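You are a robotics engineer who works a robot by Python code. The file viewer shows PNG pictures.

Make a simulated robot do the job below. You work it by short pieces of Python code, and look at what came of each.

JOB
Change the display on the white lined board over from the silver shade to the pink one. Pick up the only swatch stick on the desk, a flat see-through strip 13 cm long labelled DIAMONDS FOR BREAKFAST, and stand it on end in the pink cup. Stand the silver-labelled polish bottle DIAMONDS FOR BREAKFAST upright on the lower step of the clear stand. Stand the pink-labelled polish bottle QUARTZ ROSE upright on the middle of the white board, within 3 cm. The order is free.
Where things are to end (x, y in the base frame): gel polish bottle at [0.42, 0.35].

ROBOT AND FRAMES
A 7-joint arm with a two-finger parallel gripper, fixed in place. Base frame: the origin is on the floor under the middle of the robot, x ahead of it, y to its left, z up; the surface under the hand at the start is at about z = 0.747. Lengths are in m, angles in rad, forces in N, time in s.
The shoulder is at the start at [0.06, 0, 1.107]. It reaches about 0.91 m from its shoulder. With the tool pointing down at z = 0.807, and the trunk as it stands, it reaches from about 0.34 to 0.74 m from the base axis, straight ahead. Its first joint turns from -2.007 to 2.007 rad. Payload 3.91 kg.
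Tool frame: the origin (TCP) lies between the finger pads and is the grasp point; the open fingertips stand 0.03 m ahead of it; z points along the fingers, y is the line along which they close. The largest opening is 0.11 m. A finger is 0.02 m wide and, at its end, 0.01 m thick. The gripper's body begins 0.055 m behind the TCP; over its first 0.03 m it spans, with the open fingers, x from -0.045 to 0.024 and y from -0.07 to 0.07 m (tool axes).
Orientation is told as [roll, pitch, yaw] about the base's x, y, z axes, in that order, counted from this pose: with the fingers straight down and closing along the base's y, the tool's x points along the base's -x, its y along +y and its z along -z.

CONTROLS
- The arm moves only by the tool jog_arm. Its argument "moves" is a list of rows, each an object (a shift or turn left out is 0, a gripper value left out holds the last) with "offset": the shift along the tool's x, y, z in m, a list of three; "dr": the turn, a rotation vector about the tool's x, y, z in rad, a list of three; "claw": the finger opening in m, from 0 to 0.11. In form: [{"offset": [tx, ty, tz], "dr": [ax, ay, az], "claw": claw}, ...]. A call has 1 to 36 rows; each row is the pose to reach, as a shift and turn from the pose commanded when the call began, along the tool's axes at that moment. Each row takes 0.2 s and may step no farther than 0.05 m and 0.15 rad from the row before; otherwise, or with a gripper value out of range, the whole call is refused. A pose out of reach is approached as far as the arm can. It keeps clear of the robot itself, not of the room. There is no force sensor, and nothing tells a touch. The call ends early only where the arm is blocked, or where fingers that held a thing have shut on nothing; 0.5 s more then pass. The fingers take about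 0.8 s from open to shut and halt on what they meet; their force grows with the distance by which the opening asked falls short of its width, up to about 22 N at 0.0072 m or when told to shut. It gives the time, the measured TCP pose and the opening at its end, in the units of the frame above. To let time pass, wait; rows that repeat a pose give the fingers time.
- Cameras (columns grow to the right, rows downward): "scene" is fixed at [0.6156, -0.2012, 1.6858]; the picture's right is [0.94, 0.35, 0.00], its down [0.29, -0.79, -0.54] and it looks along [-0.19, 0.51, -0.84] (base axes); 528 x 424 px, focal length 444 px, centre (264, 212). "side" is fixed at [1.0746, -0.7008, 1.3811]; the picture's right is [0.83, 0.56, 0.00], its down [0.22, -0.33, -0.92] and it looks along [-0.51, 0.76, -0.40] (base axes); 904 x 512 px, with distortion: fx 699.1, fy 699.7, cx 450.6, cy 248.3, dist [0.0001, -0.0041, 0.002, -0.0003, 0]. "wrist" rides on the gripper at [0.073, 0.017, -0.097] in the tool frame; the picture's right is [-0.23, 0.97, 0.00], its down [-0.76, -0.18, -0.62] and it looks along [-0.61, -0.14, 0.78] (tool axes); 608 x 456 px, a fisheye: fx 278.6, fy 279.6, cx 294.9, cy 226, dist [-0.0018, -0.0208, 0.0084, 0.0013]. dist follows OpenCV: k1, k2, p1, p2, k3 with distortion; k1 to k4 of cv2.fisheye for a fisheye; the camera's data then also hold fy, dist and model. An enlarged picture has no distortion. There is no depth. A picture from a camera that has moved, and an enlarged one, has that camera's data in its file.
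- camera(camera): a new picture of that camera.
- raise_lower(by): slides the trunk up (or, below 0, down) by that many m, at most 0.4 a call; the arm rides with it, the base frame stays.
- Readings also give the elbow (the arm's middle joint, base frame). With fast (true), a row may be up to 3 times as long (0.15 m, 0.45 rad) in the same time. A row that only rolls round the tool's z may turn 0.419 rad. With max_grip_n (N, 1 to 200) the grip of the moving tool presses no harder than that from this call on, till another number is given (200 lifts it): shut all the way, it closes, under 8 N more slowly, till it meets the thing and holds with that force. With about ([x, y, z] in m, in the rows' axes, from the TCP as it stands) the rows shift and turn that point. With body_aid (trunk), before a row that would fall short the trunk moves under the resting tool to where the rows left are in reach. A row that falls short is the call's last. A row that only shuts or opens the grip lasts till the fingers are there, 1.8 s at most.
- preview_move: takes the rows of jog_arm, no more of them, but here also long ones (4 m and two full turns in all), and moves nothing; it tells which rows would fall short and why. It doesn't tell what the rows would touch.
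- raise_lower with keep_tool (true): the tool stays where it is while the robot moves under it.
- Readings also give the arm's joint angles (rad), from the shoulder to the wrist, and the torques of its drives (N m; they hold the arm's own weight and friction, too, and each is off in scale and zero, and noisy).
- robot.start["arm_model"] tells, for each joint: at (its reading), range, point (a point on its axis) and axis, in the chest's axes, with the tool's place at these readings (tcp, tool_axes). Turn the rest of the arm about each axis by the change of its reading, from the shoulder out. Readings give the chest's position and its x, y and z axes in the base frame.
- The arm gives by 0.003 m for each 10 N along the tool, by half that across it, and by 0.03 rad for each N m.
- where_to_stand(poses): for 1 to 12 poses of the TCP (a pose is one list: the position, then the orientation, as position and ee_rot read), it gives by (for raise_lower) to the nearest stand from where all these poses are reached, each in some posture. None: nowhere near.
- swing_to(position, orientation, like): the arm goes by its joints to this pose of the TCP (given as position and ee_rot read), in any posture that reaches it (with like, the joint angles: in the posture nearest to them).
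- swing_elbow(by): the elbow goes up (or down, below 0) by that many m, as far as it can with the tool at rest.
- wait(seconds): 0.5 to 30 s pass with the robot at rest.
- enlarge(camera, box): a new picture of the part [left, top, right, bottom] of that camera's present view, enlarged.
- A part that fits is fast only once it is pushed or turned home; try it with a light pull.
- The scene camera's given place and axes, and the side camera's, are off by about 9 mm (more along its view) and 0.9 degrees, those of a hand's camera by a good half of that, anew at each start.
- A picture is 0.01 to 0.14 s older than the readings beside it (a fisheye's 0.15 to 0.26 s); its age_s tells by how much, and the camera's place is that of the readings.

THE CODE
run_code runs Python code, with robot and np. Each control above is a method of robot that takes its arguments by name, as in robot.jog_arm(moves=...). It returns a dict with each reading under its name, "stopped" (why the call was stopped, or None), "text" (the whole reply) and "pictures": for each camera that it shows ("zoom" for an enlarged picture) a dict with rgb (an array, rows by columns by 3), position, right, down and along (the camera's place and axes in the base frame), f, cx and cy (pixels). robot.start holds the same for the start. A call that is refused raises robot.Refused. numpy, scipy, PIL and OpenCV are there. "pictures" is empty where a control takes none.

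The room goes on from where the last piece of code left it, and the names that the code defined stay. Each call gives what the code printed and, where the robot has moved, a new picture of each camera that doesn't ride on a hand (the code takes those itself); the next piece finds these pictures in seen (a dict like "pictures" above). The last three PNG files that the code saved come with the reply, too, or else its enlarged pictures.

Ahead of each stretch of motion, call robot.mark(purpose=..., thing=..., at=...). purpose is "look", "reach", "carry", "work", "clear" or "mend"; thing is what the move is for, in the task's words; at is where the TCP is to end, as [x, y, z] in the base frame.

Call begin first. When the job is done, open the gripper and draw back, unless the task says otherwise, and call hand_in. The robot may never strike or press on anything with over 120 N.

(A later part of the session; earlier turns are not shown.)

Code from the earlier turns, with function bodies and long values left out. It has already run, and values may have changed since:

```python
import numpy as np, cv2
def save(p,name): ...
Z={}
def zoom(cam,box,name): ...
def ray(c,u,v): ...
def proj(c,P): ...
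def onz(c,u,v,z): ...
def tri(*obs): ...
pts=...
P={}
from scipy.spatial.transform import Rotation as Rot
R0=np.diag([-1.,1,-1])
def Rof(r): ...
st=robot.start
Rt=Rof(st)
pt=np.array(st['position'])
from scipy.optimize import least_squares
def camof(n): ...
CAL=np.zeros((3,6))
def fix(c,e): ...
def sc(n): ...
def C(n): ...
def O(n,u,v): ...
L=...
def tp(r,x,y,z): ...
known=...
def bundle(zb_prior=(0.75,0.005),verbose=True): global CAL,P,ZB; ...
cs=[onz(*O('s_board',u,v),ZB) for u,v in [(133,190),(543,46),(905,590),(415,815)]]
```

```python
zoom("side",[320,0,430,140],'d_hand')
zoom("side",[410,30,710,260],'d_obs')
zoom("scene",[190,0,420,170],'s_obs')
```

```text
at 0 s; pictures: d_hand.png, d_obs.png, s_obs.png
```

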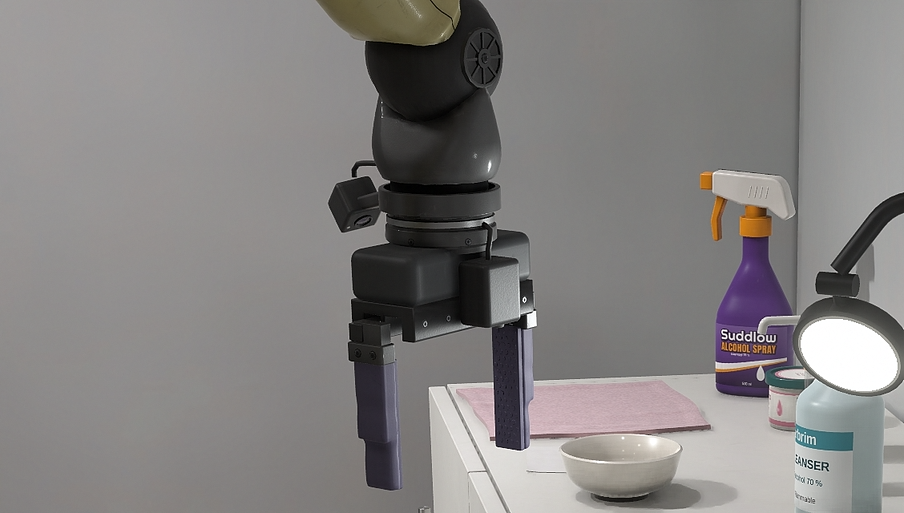

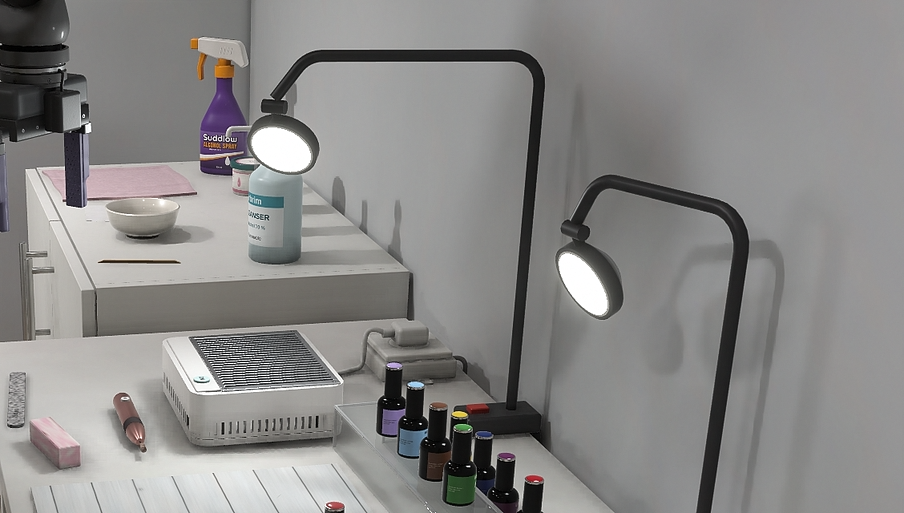

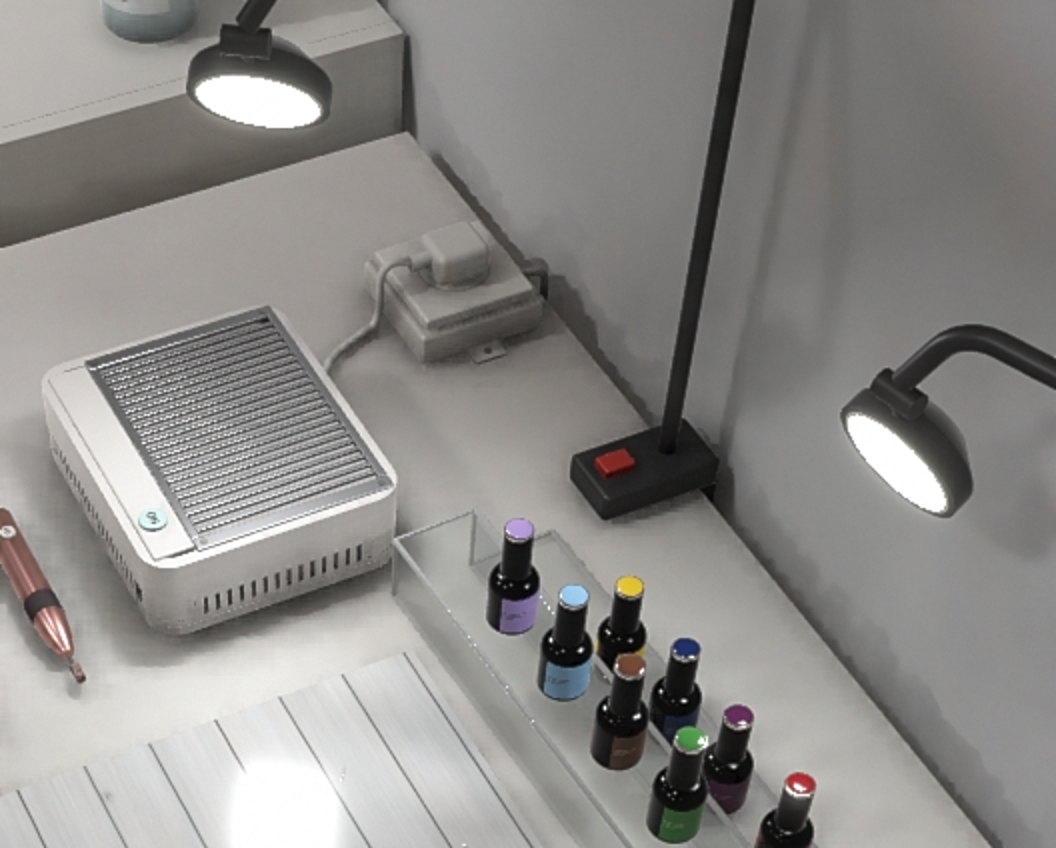

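```python
zoom("side",[440,292,490,348],'d_pink')
zoom("scene",[85,0,185,110],'s_hand')
zoom("scene",[240,180,320,250],'s_stick')
```

```text
at 0 s; pictures: d_pink.png, s_hand.png, s_stick.png
```

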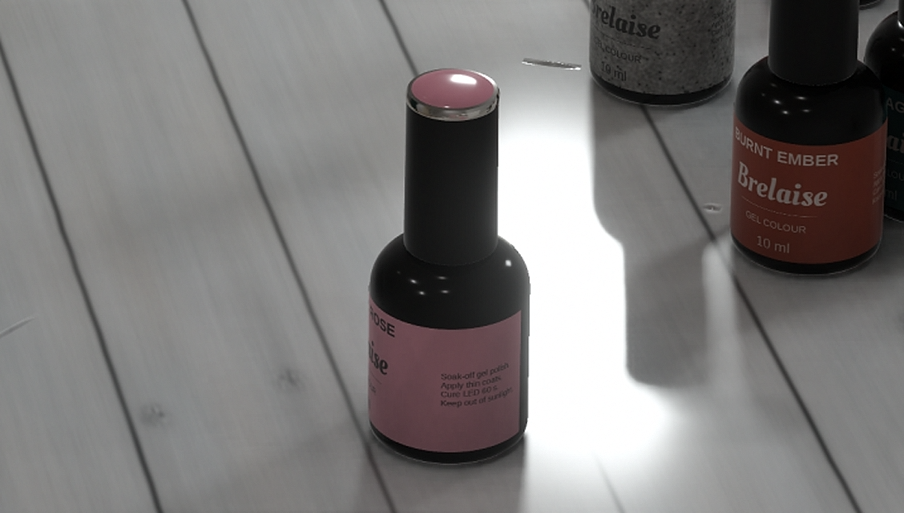

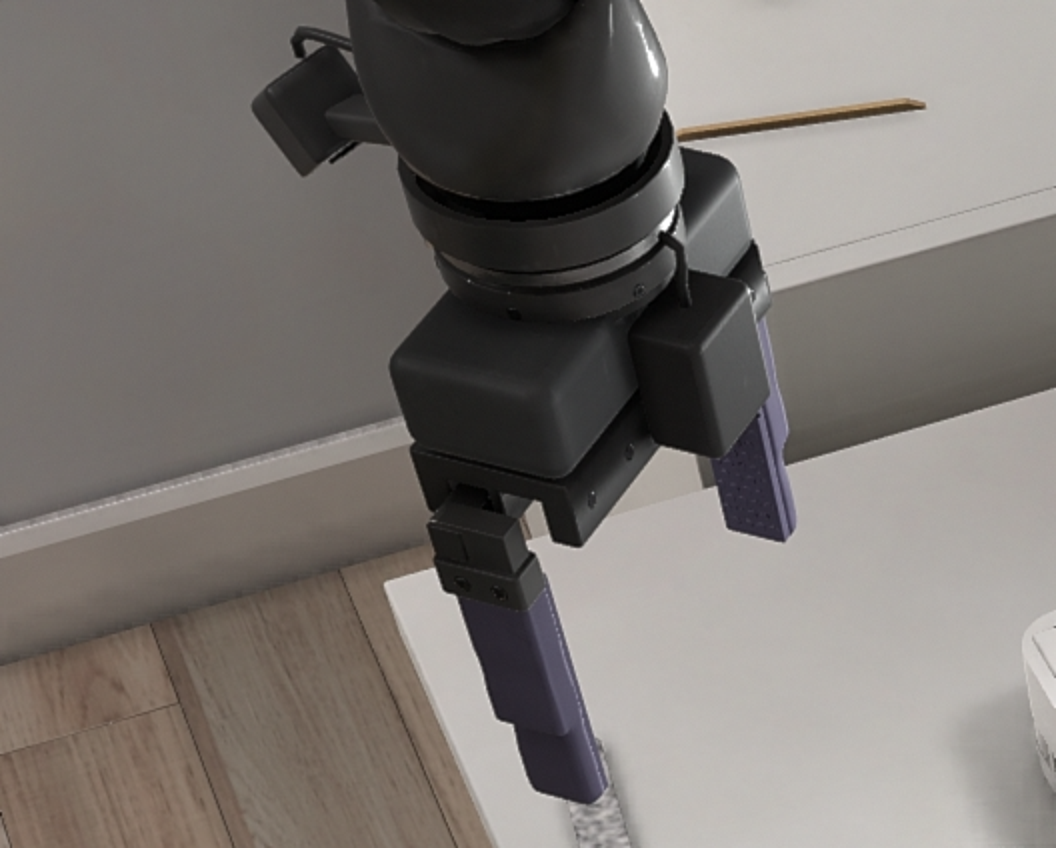

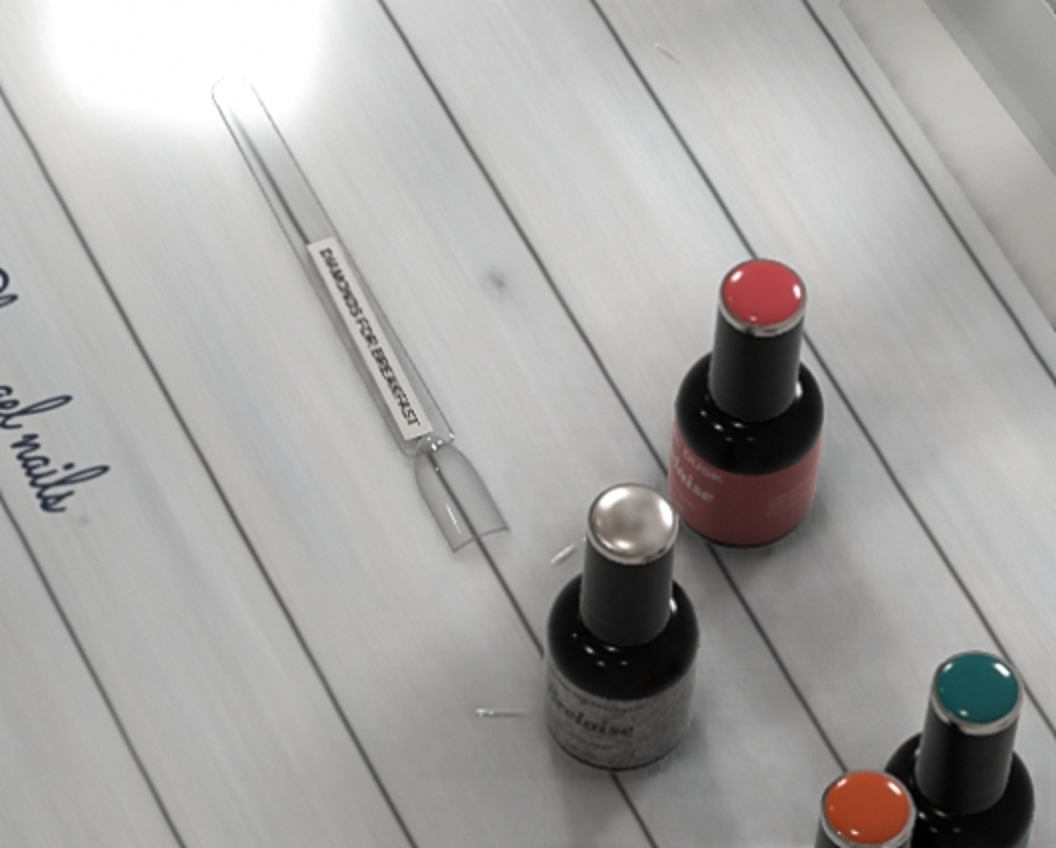

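```python
def T(*a): 
    r=tri(*[O(*x) for x in a]); return r
print('lamp1 face',T(('s_obs',259,102),('d_obs',281,149)))
print('lamp1 hinge',T(('s_obs',246,42),('d_obs',274,105)))
print('lamp1 foot',T(('s_obs',667,450),('d_obs',511,408)))
print('lamp2 face',T(('s_obs',897,463),('d_obs',582,285)))
print('lamp2 hinge',T(('s_obs',899,393),('d_obs',575,230)))
print('dust ON',T(('s_obs',153,517),('d_obs',202,379)))
print('dust c1',T(('s_obs',391,486),('d_obs',340,383)))
print('dust c2',T(('s_obs',198,548),('d_obs',220,391)))
print('dust c3',T(('s_obs',268,307),('d_obs',297,330)))
print('dust c4',T(('s_obs',86,361),('d_obs',189,337)))
print('cam corner',T(('s_hand',304,177),('d_hand',342,233)),T(('s_hand',251,103),('d_hand',328,203)))
for nm,u,v,z in [('top farL',129,130,.796),('top farR',262,77,.796),('low farR',385,113,.751),('low farM',252,170,.751),('low nearR',856,682,.751),('low nearM',716,745,.751),('top nearR',736,669,.796)]:
    print(nm,onz(*O('s_stand',u,v),z))
for nm,u,v,z in [('hL',211,88,.752),('hR',247,76,.752),('nL',408,457,.752),('nR',456,437,.752),('tipL',455,552,.751),('tipR',509,529,.751),('lab0',320,241,.7525),('lab1',420,435,.7525)]:
    print(nm,onz(*O('s_stick',u,v),z))
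for nm,u,v,z in [('hL',305,147,.752),('hR',340,145,.752),('nL',392,333,.752),('nR',438,327,.752),('tipL',413,382,.751),('lab0',368,224,.7525),('lab1',406,321,.7525)]:
    print(nm,onz(*O('d_stick',u,v),z))
print(T(('s_stick',320,241),('d_stick',368,224)),T(('s_stick',420,435),('d_stick',406,321)))
c=C('d_pink'); d=(P['pink']-c['position'])@c['along']; print('cap dia',93*d/c['f'],'body',159*d/c['f'])
for z in (0.823,0.80,0.79,0.785,0.75): print(z,proj(c,[*P['pink'][:2],z]))
```

```text
lamp1 face (array([0.2471, 0.7005, 1.0524]), [0.0003, 0.0003])
lamp1 hinge (array([0.2518, 0.6759, 1.1012]), [0.0001, 0.0001])
lamp1 foot (array([0.4687, 0.8363, 0.7705]), [0.0, 0.0])
lamp2 face (array([0.6113, 0.6213, 0.9862]), [0.0007, 0.0007])
lamp2 hinge (array([0.6034, 0.6092, 1.0376]), [0.0001, 0.0001])
dust ON (array([0.1983, 0.6273, 0.8118]), [0.0002, 0.0002])
dust c1 (array([0.3245, 0.7041, 0.8097]), [0.0006, 0.0006])
dust c2 (array([0.2318, 0.6136, 0.8094]), [0.0014, 0.0014])
dust c3 (array([0.1939, 0.835 , 0.8106]), [0.0006, 0.0006])
dust c4 (array([0.1014, 0.746 , 0.8092]), [0.0005, 0.0005])
cam corner (array([0.0224, 0.4834, 1.1344]), [0.0001, 0.0001]) (array([0.0087, 0.4879, 1.1501]), [0.0002, 0.0002])
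top farL [0.3369 0.6738 0.796 ]
top farR [0.3757 0.7181 0.796 ]
low farR [0.4161 0.7615 0.751 ]
low farM [0.3757 0.7133 0.751 ]
low nearR [0.6522 0.547  0.751 ]
low nearM [0.6121 0.5037 0.751 ]
top nearR [0.6112 0.5029 0.796 ]
hL [0.3518 0.456  0.752 ]
hR [0.358  0.4617 0.752 ]
nL [0.4233 0.3808 0.752 ]
nR [0.431  0.3888 0.752 ]
tipL [0.4398 0.3629 0.751 ]
tipR [0.4483 0.3719 0.751 ]
lab0 [0.3878 0.4256 0.7525]
lab1 [0.4239 0.3865 0.7525]
hL [0.3505 0.4562 0.752 ]
hR [0.3571 0.4621 0.752 ]
nL [0.4231 0.3801 0.752 ]
nR [0.4304 0.3888 0.752 ]
tipL [0.4394 0.3631 0.751 ]
lab0 [0.3877 0.4262 0.7525]
lab1 [0.423  0.3864 0.7525]
(array([0.388 , 0.4255, 0.7529]), [0.0001, 0.0001]) (array([0.4238, 0.3859, 0.753 ]), [0.0004, 0.0004])
cap dia 0.01708207968241626 body 0.02920484590864715
0.823 [452.187   89.2258]
0.8 [450.5588 199.242 ]
0.79 [449.8587 246.5436]
0.785 [449.5105 270.0752]
0.75 [447.105 432.607]
at 0 s; pictures: none, as the robot has not moved
```

```python
AM=robot.start['arm_model']; q0=np.array(AM['at']); AP=np.array(AM['point']); AX=np.array(AM['axis']); AX/=np.linalg.norm(AX,axis=1)[:,None]; RNG=np.array(AM['range'])
def fk(q,cz=1.107):
    R=np.eye(3); t=np.zeros(3); J=[]
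    for i in range(7):
        J.append(R@AP[i]+t)
        Ri=Rot.from_rotvec(AX[i]*(q[i]-q0[i])).as_matrix()
        t=R@(AP[i]-Ri@AP[i])+t; R=R@Ri
    c=np.array([0,0.0005,cz])
    return R@np.array(AM['tcp'])+t+c, R@np.array(AM['tool_axes']).T, np.array(J)+c
def ik(p,R,qs,cz=1.107):
    def f(q):
        a,B,_=fk(q,cz); return np.r_[(a-p),0.3*Rot.from_matrix(B@R.T).as_rotvec(),0.002*(q-qs)]
    s=least_squares(f,np.clip(qs,RNG[:,0]+1e-3,RNG[:,1]-1e-3),bounds=(RNG[:,0],RNG[:,1])); return s.x,np.linalg.norm(s.fun[:6])
print([round(np.linalg.norm(fk(np.r_[q0[:3],e,q0[4:]])[2][5]-fk(q0)[2][1]),3) for e in (0.035,0.2,0.4,0.6,0.8)])
def Rt_(az,tilt,flip=False):
    R=Rot.from_euler('z',az,degrees=True).as_matrix()@Rot.from_euler('y',-tilt,degrees=True).as_matrix()@R0
    return R@np.diag([-1.,-1,1]) if flip else R
def boxpts(x,y,z,s=0.006):
    g=[np.linspace(a,b,max(2,int(np.ceil((b-a)/s))+1)) for a,b in (x,y,z)]
    M=np.stack(np.meshgrid(*g,indexing='ij'),-1); m=np.ones(M.shape[:3],bool); m[1:-1,1:-1,1:-1]=False
    return M[m]
def handmodel(gap):
    A=[boxpts((-.024,.024),(-.062,.062),(-.097,-.055),.008),boxpts((-.045,-.024),(-.02,.02),(-.095,-.055),.008)]
    for s in(-1,1):
        A.append(boxpts((-.01,.01),sorted((s*gap/2,s*(gap/2+.01))),(0,.03)));A.append(boxpts((-.011,.011),sorted((s*gap/2,s*(gap/2+.015))),(-.055,0.003),.008))
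    A=np.vstack(A); A=np.c_[A,np.zeros(len(A))]
    S=[[.082,.019,-.109,.025],[.05,.012,-.12,.015]]+[[0,0,z,.04] for z in(-.11,-.13,-.15,-.17)]+[[0,0,-.205,.05]]
    return np.vstack([A,S])
U=np.array([-0.7405,0.672,0]); V=np.array([0.672,0.7405,0])
def sd_box(X,c,ax,h):
    d=np.abs((X-c)@np.array(ax).T)-h; return np.linalg.norm(np.maximum(d,0),axis=1)+np.minimum(d.max(1),0)
def sd_cyl(X,c,r,z0,z1):
    d=np.c_[np.linalg.norm(X[:,:2]-c[:2],axis=1)-r,np.abs(X[:,2]-(z0+z1)/2)-(z1-z0)/2]; return np.linalg.norm(np.maximum(d,0),axis=1)+np.minimum(d.max(1),0)
def sd_cap(X,a,b,r):
    a=np.array(a);b=np.array(b); t=np.clip((X-a)@(b-a)/max(1e-9,(b-a)@(b-a)),0,1); return np.linalg.norm(X-a-t[:,None]*(b-a),axis=1)-r
def sd_bottle(X,t): return np.minimum(sd_cyl(X,t,.0087,t[2]-.04,t[2]),sd_cyl(X,t,.0147,t[2]-.073,t[2]-.032))
OB={}
for k in ['pink','silver','red','teal','orange','white','lilac','lblue','brown','green','yellow','blue','purple','red2']:
    OB[k]=(lambda X,t=P[k].copy(): sd_bottle(X,t))
EZ=np.array([0,0,1.])
OB['upper']=lambda X: sd_box(X,np.array([0.4743,0.5885,0.772]),[U,V,EZ],[.161,.030,.025])
OB['dust']=lambda X: sd_box(X,np.array([0.203,0.715,0.779]),[[-.7071,.7071,0],[.7071,.7071,0],EZ],[.098,.084,.033])
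OB['lamp1']=lambda X: np.min([sd_cap(X,[.245,.706,1.058],[.245,.706,1.058],.043),sd_cap(X,[.252,.676,1.10],[.252,.676,1.10],.02),sd_cap(X,[.252,.676,1.10],[.285,.70,1.16],.009),sd_cap(X,[.285,.70,1.16],[.469,.836,1.16],.009),sd_cap(X,[.469,.836,1.16],[.469,.836,.77],.009)],0)
OB['lamp2']=lambda X: np.min([sd_cap(X,[.617,.626,.99],[.617,.626,.99],.043),sd_cap(X,[.603,.609,1.04],[.64,.60,1.10],.02)],0)
OB['cup']=lambda X: sd_cyl(X,P['cup'],.035,.747,.824)
def clear(p,R,gap,extra=None,skip=(),q=None,cz=1.107):
    H=handmodel(gap)
    if extra is not None: H=np.vstack([H,extra])
    X=H[:,:3]@R.T+p; r=H[:,3]
    if q is not None:
        J=fk(q,cz)[2]; F=np.array([J[5]+(J[3]-J[5])*t for t in np.linspace(0.15,1,10)])
        X=np.vstack([X,F]); r=np.r_[r,np.full(10,.06)]
    d={k:float((f(X)-r).min()) for k,f in OB.items() if k not in skip}
    return sorted([(round(v,3),k) for k,v in d.items()])[:3]
lowc=lambda a: np.array([0.3965,0.7385,0])-U*a   # a = distance from the far end, along the middle of the lower step
print('yellow from end',(np.array([0.3965,0.7385,0])-P['yellow'])@U,[(P[k]-lowc(0))@V for k in('yellow','blue','purple','red2','lilac','st_top_nearR','st_low_nearR')])
res=[]
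for flip in(False,True):
 for a in (0.025,0.035,0.045,0.06):
  for az in range(10,100,10):
   for tilt in (30,35,40,45,50,55):
    R=Rt_(az,tilt,flip); G=lowc(a)+[0,0,0.812]; p=G-R[:,2]*0.019
    W=p-R[:,2]*.205; rr=np.hypot(W[0]-.06,W[1])
    if rr>0.70: continue
    c=min(clear(p+[0,0,dz],R,0.03)[0] for dz in(0,0.03,0.06))
    res.append((c,flip,a,az,tilt,round(rr,3)))
res.sort(reverse=True)
for r in res[:25]: print(r)
```

```text
[np.float64(0.701), np.float64(0.704), np.float64(0.701), np.float64(0.691), np.float64(0.675)]
yellow from end 0.11959857296979934 [np.float64(0.000870699227435145), np.float64(0.002344078843294994), np.float64(0.0002195613178028528), np.float64(0.0028295981856141825), np.float64(-0.059445961877854135), np.float64(-0.031580923737095735), np.float64(0.02973558725910026)]
((0.012, 'upper'), False, 0.025, 80, 30, np.float64(0.697))
((0.009, 'lilac'), False, 0.035, 80, 30, np.float64(0.695))
((0.009, 'lilac'), False, 0.025, 70, 30, np.float64(0.693))
((0.008, 'lilac'), True, 0.025, 70, 30, np.float64(0.693))
((0.008, 'lilac'), False, 0.025, 90, 35, np.float64(0.691))
((0.006, 'lilac'), False, 0.035, 70, 30, np.float64(0.691))
((0.006, 'lilac'), False, 0.025, 80, 35, np.float64(0.682))
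((0.005, 'lilac'), True, 0.035, 30, 55, np.float64(0.656))
((0.004, 'lilac'), False, 0.045, 80, 30, np.float64(0.693))
((0.003, 'lamp1'), True, 0.025, 30, 55, np.float64(0.66))
((0.002, 'lilac'), True, 0.025, 60, 30, np.float64(0.693))
((0.002, 'lilac'), False, 0.045, 70, 30, np.float64(0.688))
((0.002, 'lilac'), False, 0.035, 90, 35, np.float64(0.689))
((0.002, 'lilac'), False, 0.025, 60, 30, np.float64(0.693))
((0.001, 'lilac'), True, 0.045, 60, 30, np.float64(0.687))
((0.001, 'lilac'), True, 0.045, 30, 45, np.float64(0.671))
((0.001, 'lilac'), True, 0.035, 60, 30, np.float64(0.69))
((0.001, 'lilac'), True, 0.025, 70, 35, np.float64(0.677))
((0.001, 'lilac'), True, 0.025, 40, 55, np.float64(0.641))
((0.001, 'lilac'), True, 0.025, 40, 50, np.float64(0.651))
((0.001, 'lilac'), True, 0.025, 40, 45, np.float64(0.662))
((0.001, 'lilac'), True, 0.025, 40, 40, np.float64(0.675))
((0.001, 'lilac'), True, 0.025, 40, 35, np.float64(0.689))
((0.001, 'lilac'), False, 0.045, 60, 30, np.float64(0.687))
((0.001, 'lilac'), False, 0.045, 30, 45, np.float64(0.671))
at 0 s; pictures: none, as the robot has not moved
```

```python
def totool(X,r=st): return Rof(r).T@(X-np.array(r['position']))
print('rail corner -x -y bottom',totool(T(('s_grip',456,409),('d_grip',391,201))[0]))
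print('rail corner +x -y top',totool(T(('s_grip',237,280),('d_grip',286,131))[0]))
print('bump corner',totool(T(('s_grip',637,293),('d_grip',516,177))[0]))
print('body top corner',totool(T(('s_grip',420,208),('d_grip',391,62))[0]))
res=[]
for eng in (0.014,0.017):
 for a in (0.03,0.04,0.05,0.06):
  best=[]
  for az in range(50,100,5):
   for tilt in (24,26,28,30,32,35):
    R=Rt_(az,tilt); G=lowc(a)+[0,0,0.823-eng]; p=G-R[:,2]*0.03
    W=p-R[:,2]*.205; rr=np.hypot(W[0]-.06,W[1])
    if rr>0.694: continue
    c=min(clear(p+[0,0,dz],R,0.03)[0] for dz in(0,0.06))
    best.append((c,eng,a,az,tilt,round(rr,3)))
  best.sort(reverse=True)
  for b in best[:4]: print(b)
```

```text
rail corner -x -y bottom [-0.0229 -0.0554 -0.0554]
rail corner +x -y top [ 0.0226 -0.0548 -0.0743]
bump corner [-0.0439 -0.014  -0.0592]
body top corner [-0.0252 -0.0536 -0.102 ]
((0.01, 'lilac'), 0.014, 0.03, 80, 30, np.float64(0.691))
((0.008, 'lilac'), 0.014, 0.03, 90, 32, np.float64(0.694))
((0.008, 'lilac'), 0.014, 0.03, 85, 32, np.float64(0.689))
((0.008, 'lilac'), 0.014, 0.03, 75, 30, np.float64(0.688))
((0.007, 'lilac'), 0.014, 0.04, 75, 28, np.float64(0.693))
((0.005, 'lilac'), 0.014, 0.04, 85, 30, np.float64(0.693))
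((0.005, 'lilac'), 0.014, 0.04, 80, 30, np.float64(0.689))
((0.005, 'lilac'), 0.014, 0.04, 70, 28, np.float64(0.691))
((0.004, 'lilac'), 0.014, 0.05, 80, 28, np.float64(0.694))
((0.004, 'lilac'), 0.014, 0.05, 75, 28, np.float64(0.691))
((0.004, 'lilac'), 0.014, 0.05, 70, 28, np.float64(0.689))
((0.004, 'lilac'), 0.014, 0.05, 65, 28, np.float64(0.688))
((0.006, 'lilac'), 0.014, 0.06, 70, 26, np.float64(0.694))
((0.006, 'lilac'), 0.014, 0.06, 65, 26, np.float64(0.693))
((0.006, 'lilac'), 0.014, 0.06, 60, 26, np.float64(0.692))
((0.006, 'lilac'), 0.014, 0.06, 55, 26, np.float64(0.693))
((0.008, 'lilac'), 0.017, 0.03, 80, 30, np.float64(0.691))
((0.008, 'lilac'), 0.017, 0.03, 70, 28, np.float64(0.693))
((0.007, 'lilac'), 0.017, 0.03, 90, 32, np.float64(0.694))
((0.006, 'lilac'), 0.017, 0.03, 85, 32, np.float64(0.689))
((0.005, 'lilac'), 0.017, 0.04, 85, 30, np.float64(0.693))
((0.005, 'lilac'), 0.017, 0.04, 75, 28, np.float64(0.693))
((0.004, 'lilac'), 0.017, 0.04, 80, 30, np.float64(0.689))
((0.004, 'lilac'), 0.017, 0.04, 70, 28, np.float64(0.691))
((0.001, 'lilac'), 0.017, 0.05, 80, 28, np.float64(0.694))
((0.001, 'lilac'), 0.017, 0.05, 75, 28, np.float64(0.691))
((0.001, 'lilac'), 0.017, 0.05, 70, 28, np.float64(0.689))
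((0.001, 'lilac'), 0.017, 0.05, 65, 28, np.float64(0.688))
((0.003, 'lilac'), 0.017, 0.06, 70, 26, np.float64(0.694))
((0.003, 'lilac'), 0.017, 0.06, 65, 26, np.float64(0.693))
((0.003, 'lilac'), 0.017, 0.06, 60, 26, np.float64(0.692))
((0.003, 'lilac'), 0.017, 0.06, 55, 26, np.float64(0.693))
at 0 s; pictures: none, as the robot has not moved
```

```python
from functools import lru_cache
@lru_cache(None)
def handmodel(gap):
    A=[boxpts((-.024,.024),(-.056,.056),(-.075,-.055),.005),boxpts((-.027,.027),(-.057,.057),(-.103,-.075),.007),boxpts((-.045,-.024),(-.016,.016),(-.098,-.058),.008)]
    for s in(-1,1):
        A.append(boxpts((-.01,.01),sorted((s*gap/2,s*(gap/2+.01))),(0,.03)));A.append(boxpts((-.011,.011),sorted((s*gap/2,s*(gap/2+.015))),(-.055,0.003),.008))
    A=np.vstack(A); A=np.c_[A,np.zeros(len(A))]
    S=[[.082,.019,-.109,.025],[.05,.012,-.12,.015]]+[[0,0,z,.04] for z in(-.11,-.13,-.15,-.17)]+[[0,0,-.205,.05]]
    return np.vstack([A,S])
OBall=dict(OB); near=('lilac','lblue','yellow','upper','dust','lamp1'); sk=tuple(k for k in OB if k not in near)
for flip in (False,True):
 for a in (0.03,0.04):
  best=[]
  for eng,ov in ((0.013,0.0),(0.012,0.004),(0.016,0.0),(0.016,-0.004)):
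   for az in range(20,115,5):
    for tilt in (26,28,30,33,36,40,45,50,55,60):
     R=Rt_(az,tilt,flip); G=lowc(a)+V*0.003+[0,0,0.823-eng]+ov*np.array([np.cos(np.radians(az)),np.sin(np.radians(az)),0]); p=G-R[:,2]*0.03
     W=p-R[:,2]*.205; rr=np.hypot(W[0]-.06,W[1])
     if rr>0.698: continue
     c=min(clear(p+[0,0,dz],R,0.03,skip=sk)[0] for dz in(0,0.06))
     best.append((c,flip,eng,ov,a,az,tilt,round(rr,3)))
  best.sort(reverse=True)
  for b in best[:6]: print(b)
def rpy(R): return Rot.from_matrix(R@R0.T).as_euler('xyz')
for az,tilt in ((80,28),(80,30),(80,33),(70,26),(70,28)):
    R=Rt_(az,tilt); p=lowc(0.03)+V*0.003+[0,0,0.81]-R[:,2]*0.03; W=p-R[:,2]*.205
    print(az,tilt,np.hypot(W[0]-.06,W[1]),robot.where_to_stand(poses=[[*p,*rpy(R)],[*(p+[0,0,.06]),*rpy(R)]])['text'])
```

```text
((0.016, 'lilac'), False, 0.012, 0.004, 0.03, 80, 30, np.float64(0.698))
((0.014, 'lilac'), False, 0.012, 0.004, 0.03, 75, 30, np.float64(0.695))
((0.013, 'lilac'), False, 0.013, 0.0, 0.03, 85, 30, np.float64(0.698))
((0.013, 'lilac'), False, 0.012, 0.004, 0.03, 90, 33, np.float64(0.697))
((0.012, 'lilac'), False, 0.013, 0.0, 0.03, 80, 30, np.float64(0.694))
((0.012, 'lilac'), False, 0.012, 0.004, 0.03, 85, 33, np.float64(0.692))
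((0.012, 'lilac'), False, 0.012, 0.004, 0.04, 70, 28, np.float64(0.698))
((0.011, 'lilac'), False, 0.012, 0.004, 0.04, 80, 30, np.float64(0.696))
((0.011, 'lilac'), False, 0.012, 0.004, 0.04, 75, 30, np.float64(0.693))
((0.01, 'lilac'), False, 0.013, 0.0, 0.04, 75, 28, np.float64(0.696))
((0.01, 'lilac'), False, 0.012, 0.004, 0.04, 65, 28, np.float64(0.697))
((0.009, 'lilac'), False, 0.012, 0.004, 0.04, 70, 30, np.float64(0.691))
((0.013, 'dust'), True, 0.012, 0.004, 0.03, 30, 60, np.float64(0.649))
((0.012, 'lilac'), True, 0.016, 0.0, 0.03, 35, 60, np.float64(0.634))
((0.012, 'lilac'), True, 0.013, 0.0, 0.03, 35, 60, np.float64(0.634))
((0.011, 'upper'), True, 0.016, -0.004, 0.03, 35, 55, np.float64(0.64))
((0.011, 'lilac'), True, 0.013, 0.0, 0.03, 35, 55, np.float64(0.643))
((0.011, 'lilac'), True, 0.012, 0.004, 0.03, 35, 60, np.float64(0.637))
((0.012, 'lilac'), True, 0.013, 0.0, 0.04, 30, 60, np.float64(0.641))
((0.012, 'lamp1'), True, 0.013, 0.0, 0.04, 25, 60, np.float64(0.654))
((0.011, 'upper'), True, 0.016, 0.0, 0.04, 25, 60, np.float64(0.654))
((0.011, 'lilac'), True, 0.016, 0.0, 0.04, 30, 60, np.float64(0.641))
((0.01, 'upper'), True, 0.016, -0.004, 0.04, 30, 55, np.float64(0.647))
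((0.01, 'lilac'), True, 0.013, 0.0, 0.04, 30, 55, np.float64(0.65))
80 28 0.7007911418869845 by: None
80 30 0.6940187994613203 by: None
80 33 0.6841309483642801 by: None
70 26 0.7035773512653949 by: None
70 28 0.6963328963004727 by: None
at 0 s; pictures: scene, side
```

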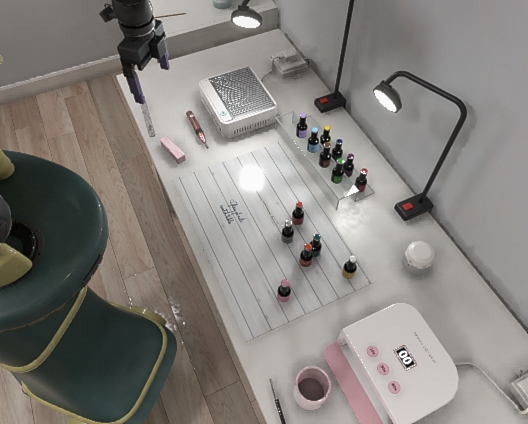

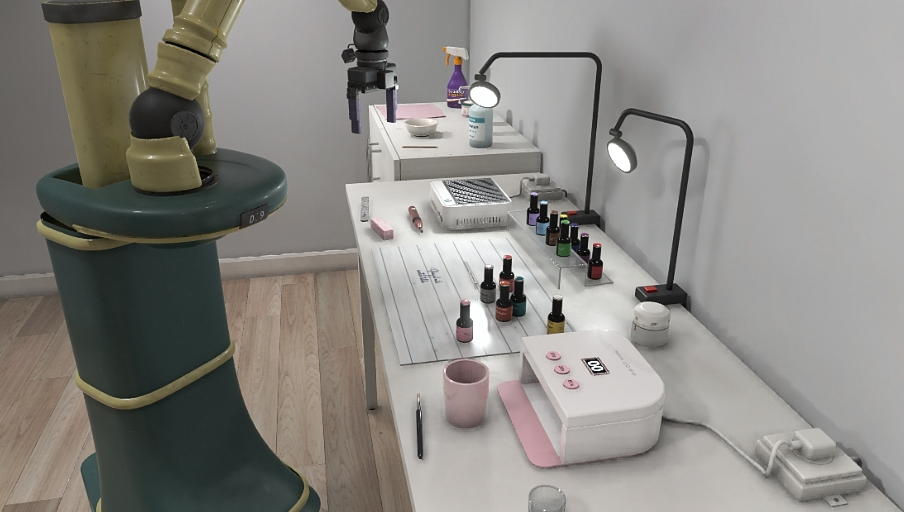

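```python
cmd_p=np.array(st['position']); cmd_R=Rof(st)
def row(p,R,claw=None,p0=None,Rr=None):
    p0=cmd_p if p0 is None else p0; Rr=cmd_R if Rr is None else Rr
    d=dict(offset=(Rr.T@(np.array(p)-p0)).tolist(),dr=Rot.from_matrix(Rr.T@R).as_rotvec().tolist())
    if claw is not None: d['claw']=float(claw)
    return d
for az,tilt in ((80,30),(80,33),(80,36),(80,40),(70,28),(70,30),(70,33),(70,36),(70,40)):
    R=Rt_(az,tilt); p=lowc(0.03)+V*0.003+[0,0,0.81]-R[:,2]*0.03; W=p-R[:,2]*.205
    print('==',az,tilt,np.hypot(W[0]-.06,W[1]).round(4),np.linalg.norm(W-[.06,0,1.107]).round(4),robot.where_to_stand(poses=[[*p,*rpy(R)]])['text'])
    print(robot.preview_move(moves=[row([0.4,0.45,0.92],R),row(p+[0,0,.06],R),row(p,R)])['text'])
```

```text
== 80 30 0.694 0.7003 by: None
every row is in reach
== 80 33 0.6841 0.6914 by: None
every row is in reach
== 80 36 0.6746 0.683 by: None
every row is in reach
== 80 40 0.6625 0.6727 by: -0.1
every row is in reach
== 70 28 0.6963 0.7021 by: None
every row is in reach
== 70 30 0.6892 0.6955 by: None
every row is in reach
== 70 33 0.6788 0.6861 by: None
every row is in reach
== 70 36 0.6688 0.6773 by: -0.1
every row is in reach
== 70 40 0.656 0.6663 by: -0.1
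every row is in reach
at 0 s; pictures: scene, side
```

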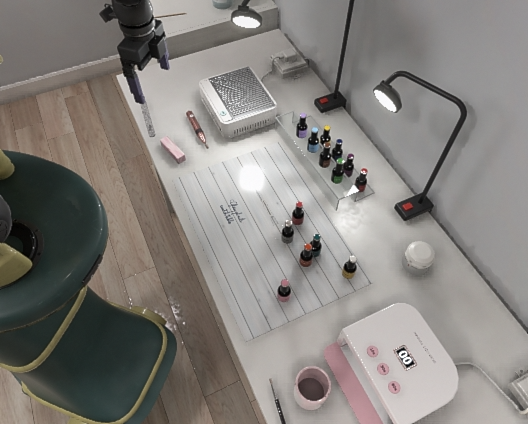

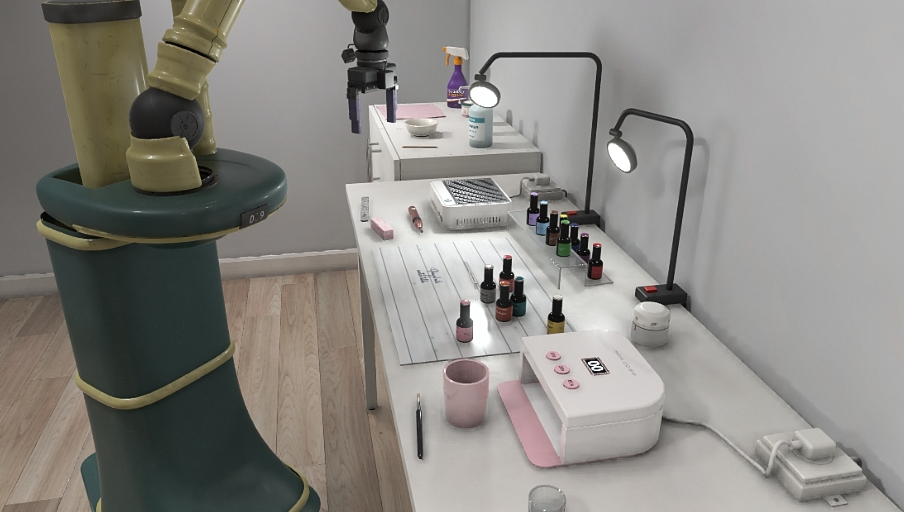

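```python
from scipy.spatial.transform import Slerp
from scipy.interpolate import PchipInterpolator
cmd_p=np.array([0.1086,0.472,1.0372]); cmd_R=R0.copy(); cmd_g=0.11; last=st
def plan(wps,vmax=0.04,wmax=0.125,nmin=3):
    # wps: (p,R,gap); smooth path with eased ends
    Ps=np.array([cmd_p]+[w[0] for w in wps]); Rs=Rot.from_matrix(np.array([cmd_R]+[w[1] for w in wps])); Gs=[cmd_g]+[w[2] for w in wps]
    L=[max(np.linalg.norm(Ps[i+1]-Ps[i])/vmax,(Rs[i].inv()*Rs[i+1]).magnitude()/wmax,1e-3) for i in range(len(wps))]
    s=np.r_[0,np.cumsum(L)]; fp=PchipInterpolator(s,Ps); fr=Slerp(s,Rs)
    n=max(nmin,int(np.ceil(s[-1]))+2)
    while True:
        w=np.array([min(1,(i+1)/3,(n-i)/3) for i in range(n)]); t=np.clip(np.cumsum(w)/w.sum()*s[-1],0,s[-1])
        pp=np.vstack([Ps[0],fp(t)]); rr=fr(np.r_[0,t])
        if np.linalg.norm(np.diff(pp,axis=0),axis=1).max()<0.048 and (rr[:-1].inv()*rr[1:]).magnitude().max()<0.145: break
        n+=1
    return [(pp[i+1],rr[i+1].as_matrix(),float(np.interp(t[i],s,Gs))) for i in range(n)]
def show(r):
    print('t',r['time'],'stopped',r['stopped'],'pos',r['position'],'err',np.array(r['position'])-cmd_p,'roterr',Rot.from_matrix(Rof(r)@cmd_R.T).as_rotvec(),'gap',r['finger_gap'],'\n q',r['joint angles'],'tq',r['joint torques'],'chest',r['chest position'])
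def run(path,**kw):
    global cmd_p,cmd_R,cmd_g,last
    r=robot.jog_arm(moves=[row(*x) for x in path],**kw)
    cmd_p,cmd_R,cmd_g=path[-1]; last=r; show(r)
    if r['stopped']: print(r['text'])
    return r
def check(path,extra=None,skip=(),gap=None):
    cz=last['chest position'][2]; q=np.array(last['joint angles']); out=[]
    for p,R,g in path:
        q,e=ik(p,R,q,cz); out.append((clear(p,R,round(gap or g,3),extra,skip,q,cz)[0],round(e,4)))
    print(len(path),'rows; min clearance',min(o[0] for o in out),'ik err',max(o[1] for o in out),'q end',q)
    print(robot.preview_move(moves=[row(*x) for x in path])['text'])
def hdir(az): return np.array([np.cos(np.radians(az)),np.sin(np.radians(az)),0])
Rs=Rt_(45,30); 
def grasp_silver(): return np.array([*P['silver'][:2],0.8095])+0.002*hdir(45)-Rs[:,2]*0.03
pre=grasp_silver()-Rs[:,2]*0.055
robot.mark(purpose="reach",thing="silver-labelled polish bottle DIAMONDS FOR BREAKFAST",at=grasp_silver().tolist())
last=robot.raise_lower(by=-0.06); cmd_p=cmd_p+[0,0,-0.06]; show(last)
path=plan([(pre,Rs,0.045)]); check(path)
```

```text
t 1.3 stopped None pos [0.1093, 0.4726, 0.9783] err [0.0007 0.0006 0.0011] roterr [ 0.001 -0.001  0.003] gap 0.1101 
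 q [-1.433, 0.508, 0.049, 1.817, -0.031, 0.817, 1.496] tq [0.67, -17.46, 0.95, -7.18, 0.28, -0.03, -0.04] chest [0.0003, 0.0006, 1.0465]
12 rows; min clearance (0.042, 'silver') ik err 0.0 q end [-0.77    0.6292 -0.1711  2.17   -0.7595 -0.2392  0.6616]
every row is in reach
at 1 s; pictures: scene, side
```

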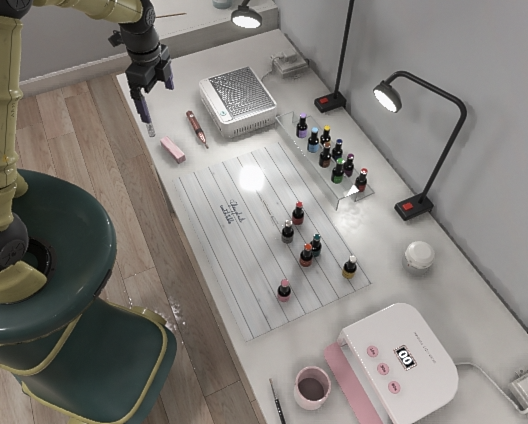

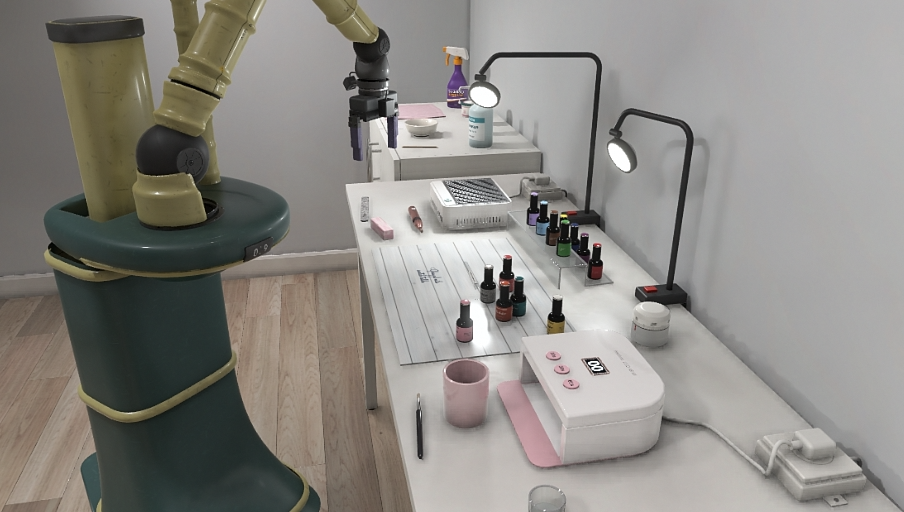

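```python
def azof(p): return np.degrees(np.arctan2(p[1],p[0]-0.06))
def Rrad(p,tilt,rel,daz=0):
    return (Rot.from_euler('z',azof(p)+daz,degrees=True)*Rot.from_euler('y',-tilt,degrees=True)*Rot.from_euler('z',rel,degrees=True)).as_matrix()@R0
azs=azof(P['silver']); Rs=Rt_(azs,30)
def grasp_silver(): return np.array([*P['silver'][:2],0.8095])+0.002*hdir(azs)-Rs[:,2]*0.03
pre=grasp_silver()-Rs[:,2]*0.05
wps=[]
for t in (0.25,0.5,0.75):
    p=cmd_p+(pre-cmd_p)*t; wps.append((p,Rrad(p,30*t,-azof(cmd_p)*(1-t)),0.11-0.065*t))
path=plan(wps+[(pre,Rs,0.045)]); check(path)
r1=run(path)
w=robot.camera(camera='wrist')['pictures']['wrist']; Z['w1']=w
zoom("wrist",[190,70,410,290],'w1z')
def zat(cam,X,half,name):
    u,v=proj(fix(robot.start['pictures'][cam],CAL[0 if cam=='scene' else 1]),X)
    W_,H_=(528,424) if cam=='scene' else (904,512)
    return zoom(cam,[int(max(0,u-half)),int(max(0,v-half*H_/W_)),int(min(W_,u+half)),int(min(H_,v+half*H_/W_))],name)
zat('scene',cmd_p+Rs[:,2]*0.03,44,'s1'); zat('side',cmd_p+Rs[:,2]*0.03,75,'d1')
```

```text
12 rows; min clearance (0.038, 'silver') ik err 0.0 q end [-0.8233  0.6431 -0.1888  2.1658 -0.496  -0.2098  0.5404]
every row is in reach
t 4.9 stopped None pos [0.4501, 0.3152, 0.88] err [-0.0024  0.0011  0.0012] roterr [-0.0003  0.0031  0.0001] gap 0.0442 
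 q [-0.819, 0.641, -0.178, 2.166, -0.473, -0.204, 0.52] tq [0.72, -17.69, 0.16, -5.81, 0.28, -0.43, -0.08] chest [-0.0002, 0.0006, 1.0465]
at 5 s; pictures: scene, side, w1z.png, s1.png, d1.png
```

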